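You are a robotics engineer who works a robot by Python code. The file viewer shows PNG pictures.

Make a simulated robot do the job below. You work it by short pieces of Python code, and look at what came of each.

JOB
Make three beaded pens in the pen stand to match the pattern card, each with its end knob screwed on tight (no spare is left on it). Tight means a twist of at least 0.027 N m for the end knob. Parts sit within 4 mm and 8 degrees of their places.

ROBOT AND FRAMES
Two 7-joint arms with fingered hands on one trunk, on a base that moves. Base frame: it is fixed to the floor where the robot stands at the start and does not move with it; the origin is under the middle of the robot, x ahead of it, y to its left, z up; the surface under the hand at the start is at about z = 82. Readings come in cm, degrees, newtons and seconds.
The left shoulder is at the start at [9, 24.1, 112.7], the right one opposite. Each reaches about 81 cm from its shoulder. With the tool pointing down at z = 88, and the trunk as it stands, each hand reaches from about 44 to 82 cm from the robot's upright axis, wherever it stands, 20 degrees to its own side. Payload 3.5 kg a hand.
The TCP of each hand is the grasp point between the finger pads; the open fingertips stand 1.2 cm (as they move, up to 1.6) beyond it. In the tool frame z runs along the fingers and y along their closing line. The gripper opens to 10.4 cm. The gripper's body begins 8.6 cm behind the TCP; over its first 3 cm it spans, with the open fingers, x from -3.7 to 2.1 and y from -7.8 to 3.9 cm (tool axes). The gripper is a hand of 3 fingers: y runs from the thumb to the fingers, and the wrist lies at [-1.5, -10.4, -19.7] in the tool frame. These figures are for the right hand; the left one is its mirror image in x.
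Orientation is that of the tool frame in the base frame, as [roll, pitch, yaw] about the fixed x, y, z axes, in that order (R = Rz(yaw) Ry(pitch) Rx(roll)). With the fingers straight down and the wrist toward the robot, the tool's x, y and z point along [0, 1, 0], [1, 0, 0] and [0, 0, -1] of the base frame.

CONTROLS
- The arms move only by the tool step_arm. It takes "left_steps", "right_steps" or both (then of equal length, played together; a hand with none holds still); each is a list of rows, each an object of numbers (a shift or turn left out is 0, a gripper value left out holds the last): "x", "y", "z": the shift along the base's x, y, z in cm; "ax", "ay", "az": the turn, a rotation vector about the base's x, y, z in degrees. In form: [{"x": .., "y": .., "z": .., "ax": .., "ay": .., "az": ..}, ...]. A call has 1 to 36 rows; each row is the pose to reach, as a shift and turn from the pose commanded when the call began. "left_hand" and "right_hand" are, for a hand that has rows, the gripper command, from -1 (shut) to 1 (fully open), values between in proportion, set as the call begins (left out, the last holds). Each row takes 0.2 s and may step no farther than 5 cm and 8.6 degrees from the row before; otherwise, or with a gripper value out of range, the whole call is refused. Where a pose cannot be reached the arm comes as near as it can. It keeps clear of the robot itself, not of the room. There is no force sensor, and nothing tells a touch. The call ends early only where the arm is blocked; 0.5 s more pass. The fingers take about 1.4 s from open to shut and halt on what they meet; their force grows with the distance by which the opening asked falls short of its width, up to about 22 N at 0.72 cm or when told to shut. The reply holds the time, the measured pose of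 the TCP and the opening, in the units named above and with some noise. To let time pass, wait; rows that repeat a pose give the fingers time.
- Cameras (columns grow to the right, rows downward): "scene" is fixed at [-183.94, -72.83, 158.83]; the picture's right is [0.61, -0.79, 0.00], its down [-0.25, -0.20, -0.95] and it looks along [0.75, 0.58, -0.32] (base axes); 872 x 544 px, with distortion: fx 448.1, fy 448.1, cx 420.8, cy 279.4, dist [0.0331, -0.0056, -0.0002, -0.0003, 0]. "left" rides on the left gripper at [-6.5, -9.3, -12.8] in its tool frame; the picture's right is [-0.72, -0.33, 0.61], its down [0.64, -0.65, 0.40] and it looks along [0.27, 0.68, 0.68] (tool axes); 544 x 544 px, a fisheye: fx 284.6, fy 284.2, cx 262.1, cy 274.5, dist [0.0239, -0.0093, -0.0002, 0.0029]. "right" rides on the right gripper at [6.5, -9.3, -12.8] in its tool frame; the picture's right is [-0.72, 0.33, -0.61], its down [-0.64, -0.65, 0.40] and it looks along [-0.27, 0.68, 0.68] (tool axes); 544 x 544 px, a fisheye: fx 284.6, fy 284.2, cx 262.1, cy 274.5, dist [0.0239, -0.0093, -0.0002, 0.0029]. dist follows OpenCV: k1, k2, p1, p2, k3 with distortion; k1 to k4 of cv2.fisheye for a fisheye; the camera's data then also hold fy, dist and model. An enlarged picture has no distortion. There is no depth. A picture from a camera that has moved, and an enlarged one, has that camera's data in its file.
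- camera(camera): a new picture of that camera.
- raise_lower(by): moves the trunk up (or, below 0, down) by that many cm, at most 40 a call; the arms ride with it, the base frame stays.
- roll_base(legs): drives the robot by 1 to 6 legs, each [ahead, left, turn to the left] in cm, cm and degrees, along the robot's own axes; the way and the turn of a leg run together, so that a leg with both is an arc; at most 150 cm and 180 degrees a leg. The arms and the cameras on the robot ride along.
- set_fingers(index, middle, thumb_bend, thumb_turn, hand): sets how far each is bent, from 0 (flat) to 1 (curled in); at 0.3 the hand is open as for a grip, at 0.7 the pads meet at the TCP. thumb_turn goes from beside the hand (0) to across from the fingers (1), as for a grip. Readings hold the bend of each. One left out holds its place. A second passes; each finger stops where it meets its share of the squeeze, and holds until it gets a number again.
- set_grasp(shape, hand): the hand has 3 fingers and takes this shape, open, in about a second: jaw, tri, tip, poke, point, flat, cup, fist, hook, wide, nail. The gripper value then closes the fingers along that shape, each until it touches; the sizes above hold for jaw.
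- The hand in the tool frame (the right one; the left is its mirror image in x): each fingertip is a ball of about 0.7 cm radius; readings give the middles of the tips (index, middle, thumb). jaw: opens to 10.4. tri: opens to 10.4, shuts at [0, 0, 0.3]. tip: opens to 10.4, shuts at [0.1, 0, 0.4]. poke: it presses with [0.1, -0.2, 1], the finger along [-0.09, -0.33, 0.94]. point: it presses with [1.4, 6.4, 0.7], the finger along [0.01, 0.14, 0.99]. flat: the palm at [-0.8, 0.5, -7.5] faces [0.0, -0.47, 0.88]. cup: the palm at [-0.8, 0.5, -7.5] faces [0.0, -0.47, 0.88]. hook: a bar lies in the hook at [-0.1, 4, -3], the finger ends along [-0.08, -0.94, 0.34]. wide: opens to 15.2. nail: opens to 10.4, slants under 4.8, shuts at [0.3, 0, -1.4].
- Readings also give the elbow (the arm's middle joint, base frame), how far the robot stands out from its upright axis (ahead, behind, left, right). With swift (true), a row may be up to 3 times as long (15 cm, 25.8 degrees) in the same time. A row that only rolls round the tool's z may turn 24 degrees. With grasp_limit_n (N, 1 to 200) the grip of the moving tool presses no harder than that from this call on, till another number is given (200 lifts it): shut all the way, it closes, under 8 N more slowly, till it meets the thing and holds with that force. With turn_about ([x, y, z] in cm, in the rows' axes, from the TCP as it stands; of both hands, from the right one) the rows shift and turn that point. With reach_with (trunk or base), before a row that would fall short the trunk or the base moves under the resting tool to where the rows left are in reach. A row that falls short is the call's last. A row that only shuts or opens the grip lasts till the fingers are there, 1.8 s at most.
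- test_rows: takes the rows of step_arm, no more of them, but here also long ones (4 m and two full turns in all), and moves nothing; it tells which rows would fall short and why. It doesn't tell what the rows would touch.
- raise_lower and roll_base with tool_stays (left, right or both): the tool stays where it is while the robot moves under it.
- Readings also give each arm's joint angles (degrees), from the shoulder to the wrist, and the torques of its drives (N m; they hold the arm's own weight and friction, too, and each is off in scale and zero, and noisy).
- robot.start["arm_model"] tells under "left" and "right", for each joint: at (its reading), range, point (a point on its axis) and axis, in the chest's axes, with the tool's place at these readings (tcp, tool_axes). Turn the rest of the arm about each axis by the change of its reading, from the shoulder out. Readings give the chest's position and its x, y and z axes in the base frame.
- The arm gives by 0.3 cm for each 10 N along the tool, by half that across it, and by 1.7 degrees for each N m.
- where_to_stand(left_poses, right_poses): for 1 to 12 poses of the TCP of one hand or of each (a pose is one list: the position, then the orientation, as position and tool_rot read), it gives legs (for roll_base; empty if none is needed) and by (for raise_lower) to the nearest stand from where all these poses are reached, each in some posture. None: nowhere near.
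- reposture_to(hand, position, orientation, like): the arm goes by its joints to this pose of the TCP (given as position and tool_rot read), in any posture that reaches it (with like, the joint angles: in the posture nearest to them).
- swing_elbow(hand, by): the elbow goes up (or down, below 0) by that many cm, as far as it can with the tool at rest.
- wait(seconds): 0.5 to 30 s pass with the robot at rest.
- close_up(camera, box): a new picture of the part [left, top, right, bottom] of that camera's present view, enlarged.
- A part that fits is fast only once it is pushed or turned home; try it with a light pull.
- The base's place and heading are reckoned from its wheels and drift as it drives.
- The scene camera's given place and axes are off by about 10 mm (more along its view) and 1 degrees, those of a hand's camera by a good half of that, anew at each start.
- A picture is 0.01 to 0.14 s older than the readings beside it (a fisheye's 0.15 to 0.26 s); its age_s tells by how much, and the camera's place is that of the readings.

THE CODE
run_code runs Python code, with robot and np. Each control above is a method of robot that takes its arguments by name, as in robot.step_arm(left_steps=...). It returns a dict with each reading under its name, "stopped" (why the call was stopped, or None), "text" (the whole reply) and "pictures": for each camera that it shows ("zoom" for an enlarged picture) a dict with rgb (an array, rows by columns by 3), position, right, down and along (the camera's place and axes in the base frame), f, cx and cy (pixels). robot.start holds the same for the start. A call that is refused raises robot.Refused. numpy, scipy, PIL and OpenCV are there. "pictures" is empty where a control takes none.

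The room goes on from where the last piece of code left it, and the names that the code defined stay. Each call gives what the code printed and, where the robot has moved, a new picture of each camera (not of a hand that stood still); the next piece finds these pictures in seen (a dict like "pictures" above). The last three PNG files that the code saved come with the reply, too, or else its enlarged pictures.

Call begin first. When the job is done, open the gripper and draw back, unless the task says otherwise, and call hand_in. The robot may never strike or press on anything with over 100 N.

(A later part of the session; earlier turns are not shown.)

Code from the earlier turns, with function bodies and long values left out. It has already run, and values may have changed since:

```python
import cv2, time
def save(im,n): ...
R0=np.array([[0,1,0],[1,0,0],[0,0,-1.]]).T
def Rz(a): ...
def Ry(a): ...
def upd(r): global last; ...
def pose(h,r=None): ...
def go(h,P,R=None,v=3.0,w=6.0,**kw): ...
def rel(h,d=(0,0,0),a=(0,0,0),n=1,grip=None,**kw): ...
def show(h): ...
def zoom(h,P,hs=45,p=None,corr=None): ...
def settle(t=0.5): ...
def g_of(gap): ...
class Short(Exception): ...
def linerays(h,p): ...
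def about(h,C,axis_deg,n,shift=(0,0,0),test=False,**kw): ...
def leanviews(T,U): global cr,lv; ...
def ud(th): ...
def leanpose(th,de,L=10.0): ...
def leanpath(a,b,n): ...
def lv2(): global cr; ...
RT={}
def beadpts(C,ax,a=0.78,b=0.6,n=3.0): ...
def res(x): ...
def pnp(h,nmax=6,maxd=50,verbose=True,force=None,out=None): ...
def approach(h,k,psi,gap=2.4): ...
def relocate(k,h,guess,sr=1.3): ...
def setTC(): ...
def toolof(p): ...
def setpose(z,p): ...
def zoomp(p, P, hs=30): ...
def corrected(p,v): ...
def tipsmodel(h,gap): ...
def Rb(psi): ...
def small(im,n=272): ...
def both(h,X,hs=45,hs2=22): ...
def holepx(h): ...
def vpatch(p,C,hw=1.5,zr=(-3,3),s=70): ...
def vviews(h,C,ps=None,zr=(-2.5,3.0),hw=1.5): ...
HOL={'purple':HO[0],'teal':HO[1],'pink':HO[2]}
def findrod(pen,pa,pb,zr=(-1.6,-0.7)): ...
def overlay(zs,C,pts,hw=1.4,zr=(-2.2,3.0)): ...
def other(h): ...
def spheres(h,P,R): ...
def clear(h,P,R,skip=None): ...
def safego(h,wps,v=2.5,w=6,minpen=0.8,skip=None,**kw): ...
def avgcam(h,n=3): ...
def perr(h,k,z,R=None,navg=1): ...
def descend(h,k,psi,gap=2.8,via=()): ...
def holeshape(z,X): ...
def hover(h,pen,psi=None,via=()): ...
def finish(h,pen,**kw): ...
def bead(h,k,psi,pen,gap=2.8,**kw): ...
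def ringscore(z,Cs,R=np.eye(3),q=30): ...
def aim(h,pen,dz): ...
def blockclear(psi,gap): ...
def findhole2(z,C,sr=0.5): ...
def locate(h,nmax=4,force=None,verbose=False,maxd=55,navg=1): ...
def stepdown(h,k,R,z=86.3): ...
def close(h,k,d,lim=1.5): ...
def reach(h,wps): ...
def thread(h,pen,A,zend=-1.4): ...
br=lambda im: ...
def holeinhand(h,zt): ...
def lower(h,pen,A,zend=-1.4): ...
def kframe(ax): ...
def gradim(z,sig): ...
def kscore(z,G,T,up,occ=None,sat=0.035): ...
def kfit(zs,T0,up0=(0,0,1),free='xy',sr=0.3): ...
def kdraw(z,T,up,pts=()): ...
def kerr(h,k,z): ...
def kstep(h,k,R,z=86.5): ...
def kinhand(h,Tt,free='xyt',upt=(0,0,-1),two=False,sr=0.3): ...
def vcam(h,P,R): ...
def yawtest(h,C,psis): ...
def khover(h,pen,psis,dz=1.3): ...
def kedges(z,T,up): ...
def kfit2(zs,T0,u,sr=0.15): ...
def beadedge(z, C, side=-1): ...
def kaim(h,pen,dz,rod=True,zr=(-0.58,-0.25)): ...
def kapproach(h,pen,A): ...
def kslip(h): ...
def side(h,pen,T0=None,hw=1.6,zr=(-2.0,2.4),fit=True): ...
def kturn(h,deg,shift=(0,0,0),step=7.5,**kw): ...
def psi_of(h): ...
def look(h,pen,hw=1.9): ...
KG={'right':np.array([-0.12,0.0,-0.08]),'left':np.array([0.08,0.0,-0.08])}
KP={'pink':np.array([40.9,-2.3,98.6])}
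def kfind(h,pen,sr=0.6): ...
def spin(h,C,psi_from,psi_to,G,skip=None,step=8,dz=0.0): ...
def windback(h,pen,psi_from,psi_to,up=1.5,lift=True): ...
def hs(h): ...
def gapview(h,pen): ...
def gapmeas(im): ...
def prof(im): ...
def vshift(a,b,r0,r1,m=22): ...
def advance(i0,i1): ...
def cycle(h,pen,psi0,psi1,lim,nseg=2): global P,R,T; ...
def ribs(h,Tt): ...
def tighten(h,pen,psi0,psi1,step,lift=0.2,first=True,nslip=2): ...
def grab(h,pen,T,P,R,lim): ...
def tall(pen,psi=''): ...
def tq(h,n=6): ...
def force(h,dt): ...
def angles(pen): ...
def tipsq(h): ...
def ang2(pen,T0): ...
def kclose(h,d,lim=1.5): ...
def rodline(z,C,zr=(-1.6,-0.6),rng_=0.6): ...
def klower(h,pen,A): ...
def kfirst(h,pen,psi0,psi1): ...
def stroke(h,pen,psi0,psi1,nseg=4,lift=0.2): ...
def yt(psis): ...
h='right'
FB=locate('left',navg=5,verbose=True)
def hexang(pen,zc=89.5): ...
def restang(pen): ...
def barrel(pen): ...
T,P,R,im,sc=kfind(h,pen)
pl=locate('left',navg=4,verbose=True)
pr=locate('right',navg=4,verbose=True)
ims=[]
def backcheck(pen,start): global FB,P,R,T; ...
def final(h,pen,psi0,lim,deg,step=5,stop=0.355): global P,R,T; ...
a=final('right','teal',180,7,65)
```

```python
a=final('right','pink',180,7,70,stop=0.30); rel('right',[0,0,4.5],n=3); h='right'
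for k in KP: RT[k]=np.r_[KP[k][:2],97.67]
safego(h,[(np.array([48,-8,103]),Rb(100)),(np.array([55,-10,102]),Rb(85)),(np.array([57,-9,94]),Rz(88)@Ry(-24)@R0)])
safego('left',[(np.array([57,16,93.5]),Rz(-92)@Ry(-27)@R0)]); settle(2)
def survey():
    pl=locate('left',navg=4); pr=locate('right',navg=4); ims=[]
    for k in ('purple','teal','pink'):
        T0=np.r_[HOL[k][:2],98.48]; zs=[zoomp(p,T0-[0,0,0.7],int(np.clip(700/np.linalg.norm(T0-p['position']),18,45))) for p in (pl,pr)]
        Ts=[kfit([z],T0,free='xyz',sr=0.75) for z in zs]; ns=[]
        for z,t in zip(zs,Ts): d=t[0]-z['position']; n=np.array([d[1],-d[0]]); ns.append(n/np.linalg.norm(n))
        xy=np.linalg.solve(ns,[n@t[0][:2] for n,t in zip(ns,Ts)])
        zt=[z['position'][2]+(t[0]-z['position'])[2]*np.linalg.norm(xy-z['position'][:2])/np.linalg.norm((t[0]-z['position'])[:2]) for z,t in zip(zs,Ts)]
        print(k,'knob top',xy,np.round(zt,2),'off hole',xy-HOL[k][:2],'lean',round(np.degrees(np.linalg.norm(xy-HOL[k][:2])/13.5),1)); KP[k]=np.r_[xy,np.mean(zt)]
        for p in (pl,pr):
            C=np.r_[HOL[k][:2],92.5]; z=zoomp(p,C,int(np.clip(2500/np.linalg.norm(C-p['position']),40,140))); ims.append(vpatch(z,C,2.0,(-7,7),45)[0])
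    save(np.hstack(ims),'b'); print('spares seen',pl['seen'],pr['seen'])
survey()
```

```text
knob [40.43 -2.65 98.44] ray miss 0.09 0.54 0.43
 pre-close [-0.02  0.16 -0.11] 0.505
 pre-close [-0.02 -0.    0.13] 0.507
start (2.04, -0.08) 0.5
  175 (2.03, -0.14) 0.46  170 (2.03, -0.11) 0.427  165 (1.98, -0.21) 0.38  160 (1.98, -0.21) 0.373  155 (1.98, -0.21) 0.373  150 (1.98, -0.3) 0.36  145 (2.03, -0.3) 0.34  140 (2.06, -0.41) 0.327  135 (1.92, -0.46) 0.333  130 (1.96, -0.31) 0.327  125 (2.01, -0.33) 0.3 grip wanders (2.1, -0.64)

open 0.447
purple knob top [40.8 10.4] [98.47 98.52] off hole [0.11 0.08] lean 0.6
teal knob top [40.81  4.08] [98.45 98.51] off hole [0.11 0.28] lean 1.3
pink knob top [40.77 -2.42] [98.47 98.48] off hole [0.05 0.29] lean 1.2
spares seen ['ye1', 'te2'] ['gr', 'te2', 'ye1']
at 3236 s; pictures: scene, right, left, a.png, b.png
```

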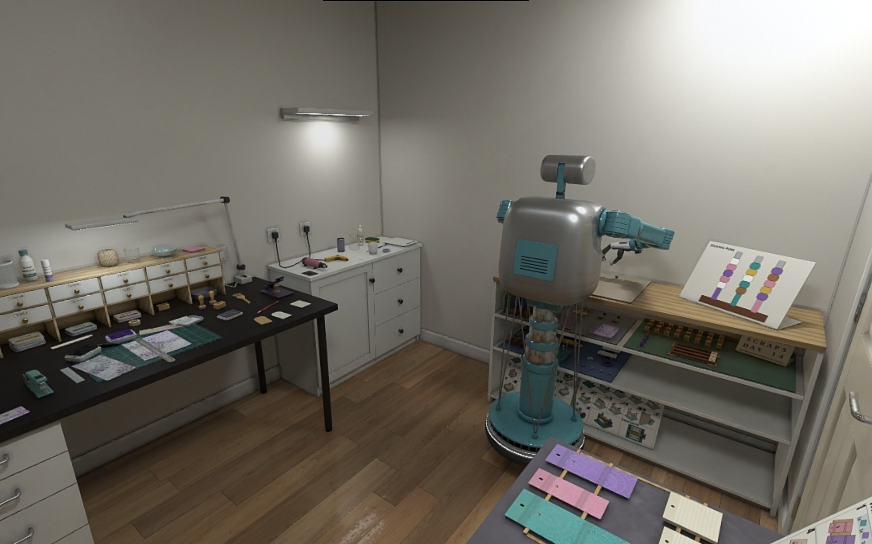

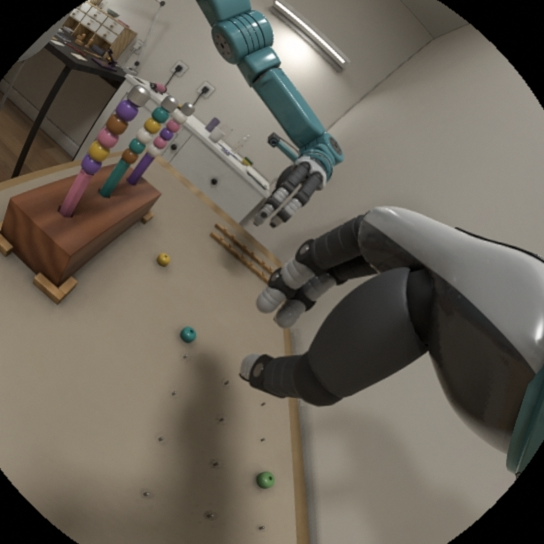

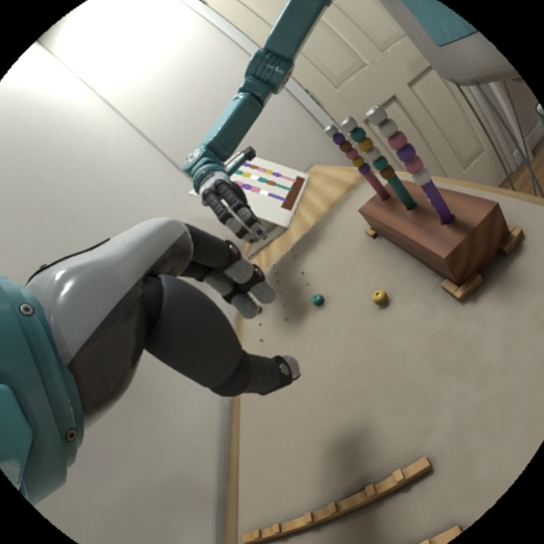

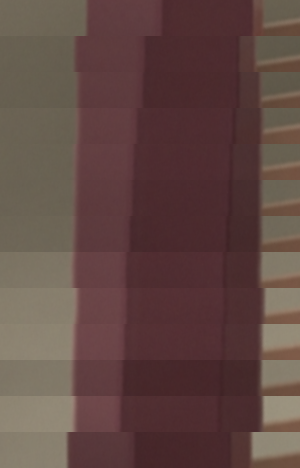

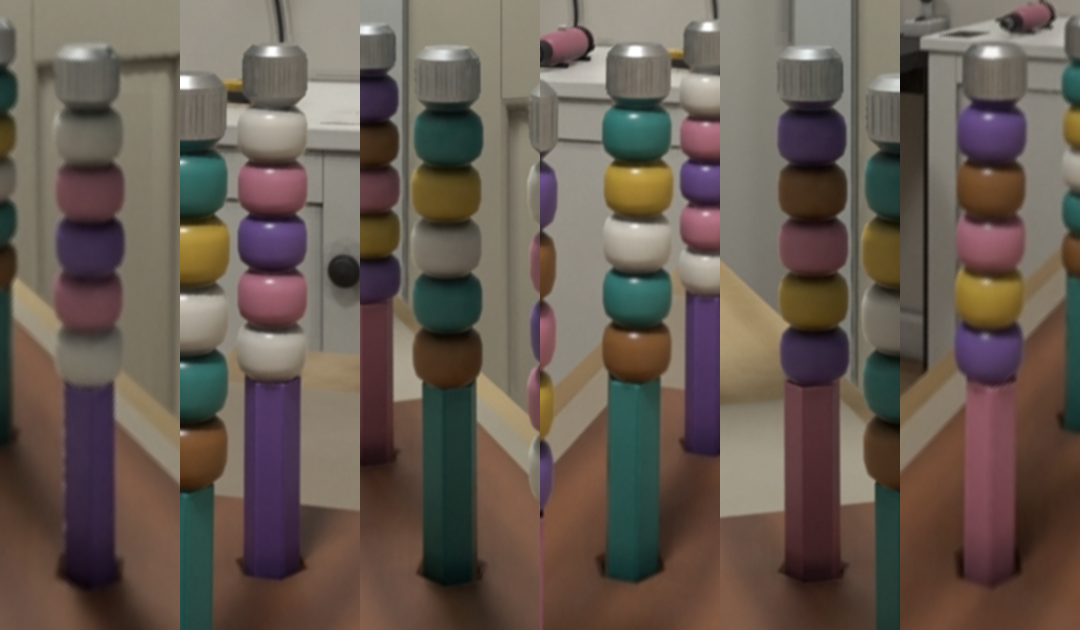

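```python
safego('right',[(np.array([56,-14,104]),Rb(70)),(np.array([53,-22,108]),Rb(45))])
safego('left',[(np.array([56,21,104]),Rb(-70)),(np.array([53,28,108]),Rb(-45))])
rel('right',grip=1,grasp_limit_n=200); rel('left',grip=1,grasp_limit_n=200); settle(3); show('left'); show('right')
save(np.hstack([zoom('left',[40.7,3.8,90],90)['rgb'],zoom('right',[40.7,3.8,90],90)['rgb']]),'a')
```

```text
left [52.95, 28.12, 107.86] [179.9, 0.0, 45.0] gap 9.94 q [98.4, 62.7, -85.8, 96.4, 99.6, -59.9, -12.9] chest [3.74, -0.01, 123.78] t 3246.6
right [53.0, -22.07, 108.0] [-180.0, 0.1, 135.1] gap 10.19 q [119.6, 54.4, -114.2, 99.9, 105.3, -46.3, -4.5] chest [3.74, -0.01, 123.78] t 3246.6
at 3247 s; pictures: scene, right, left, a.png
```

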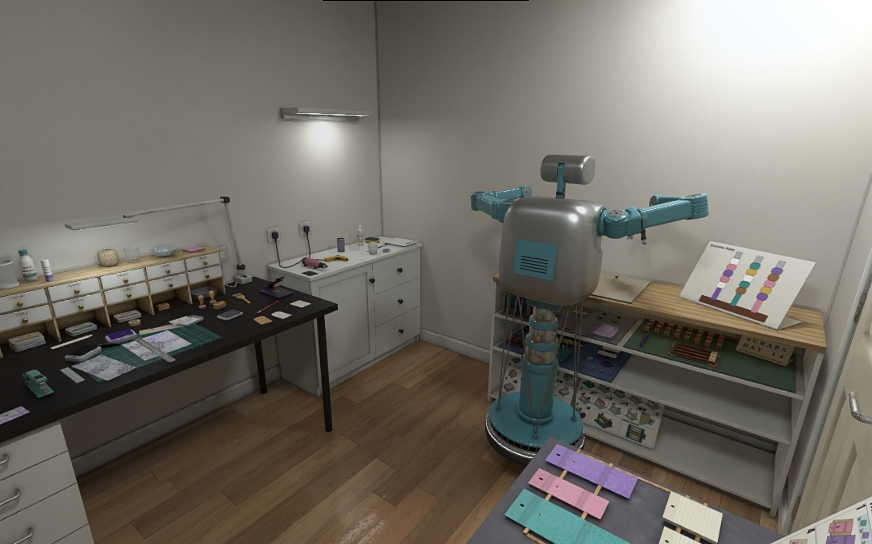

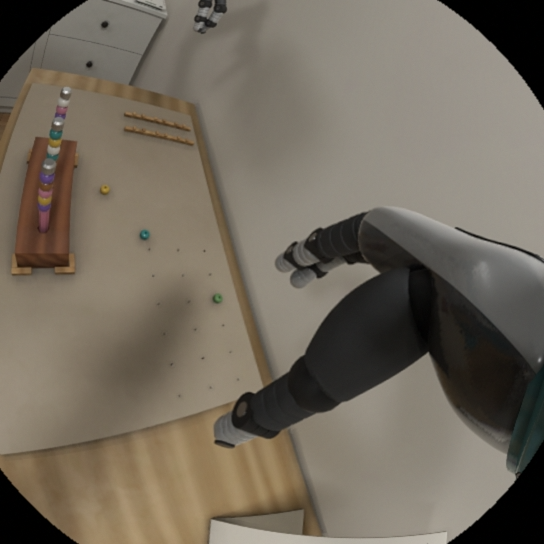

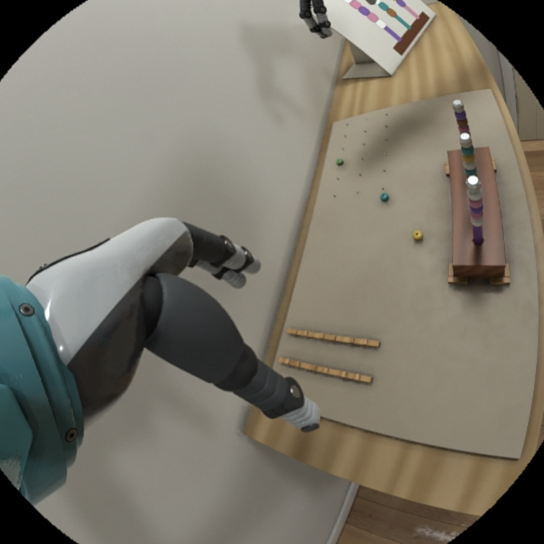

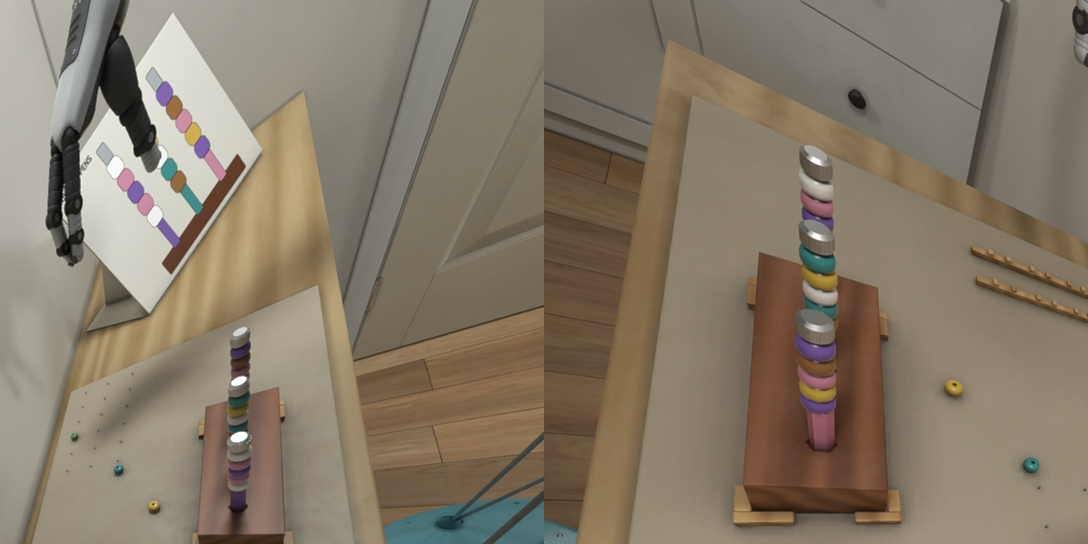

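Request:
hand_in()

```text
Handed in.
```

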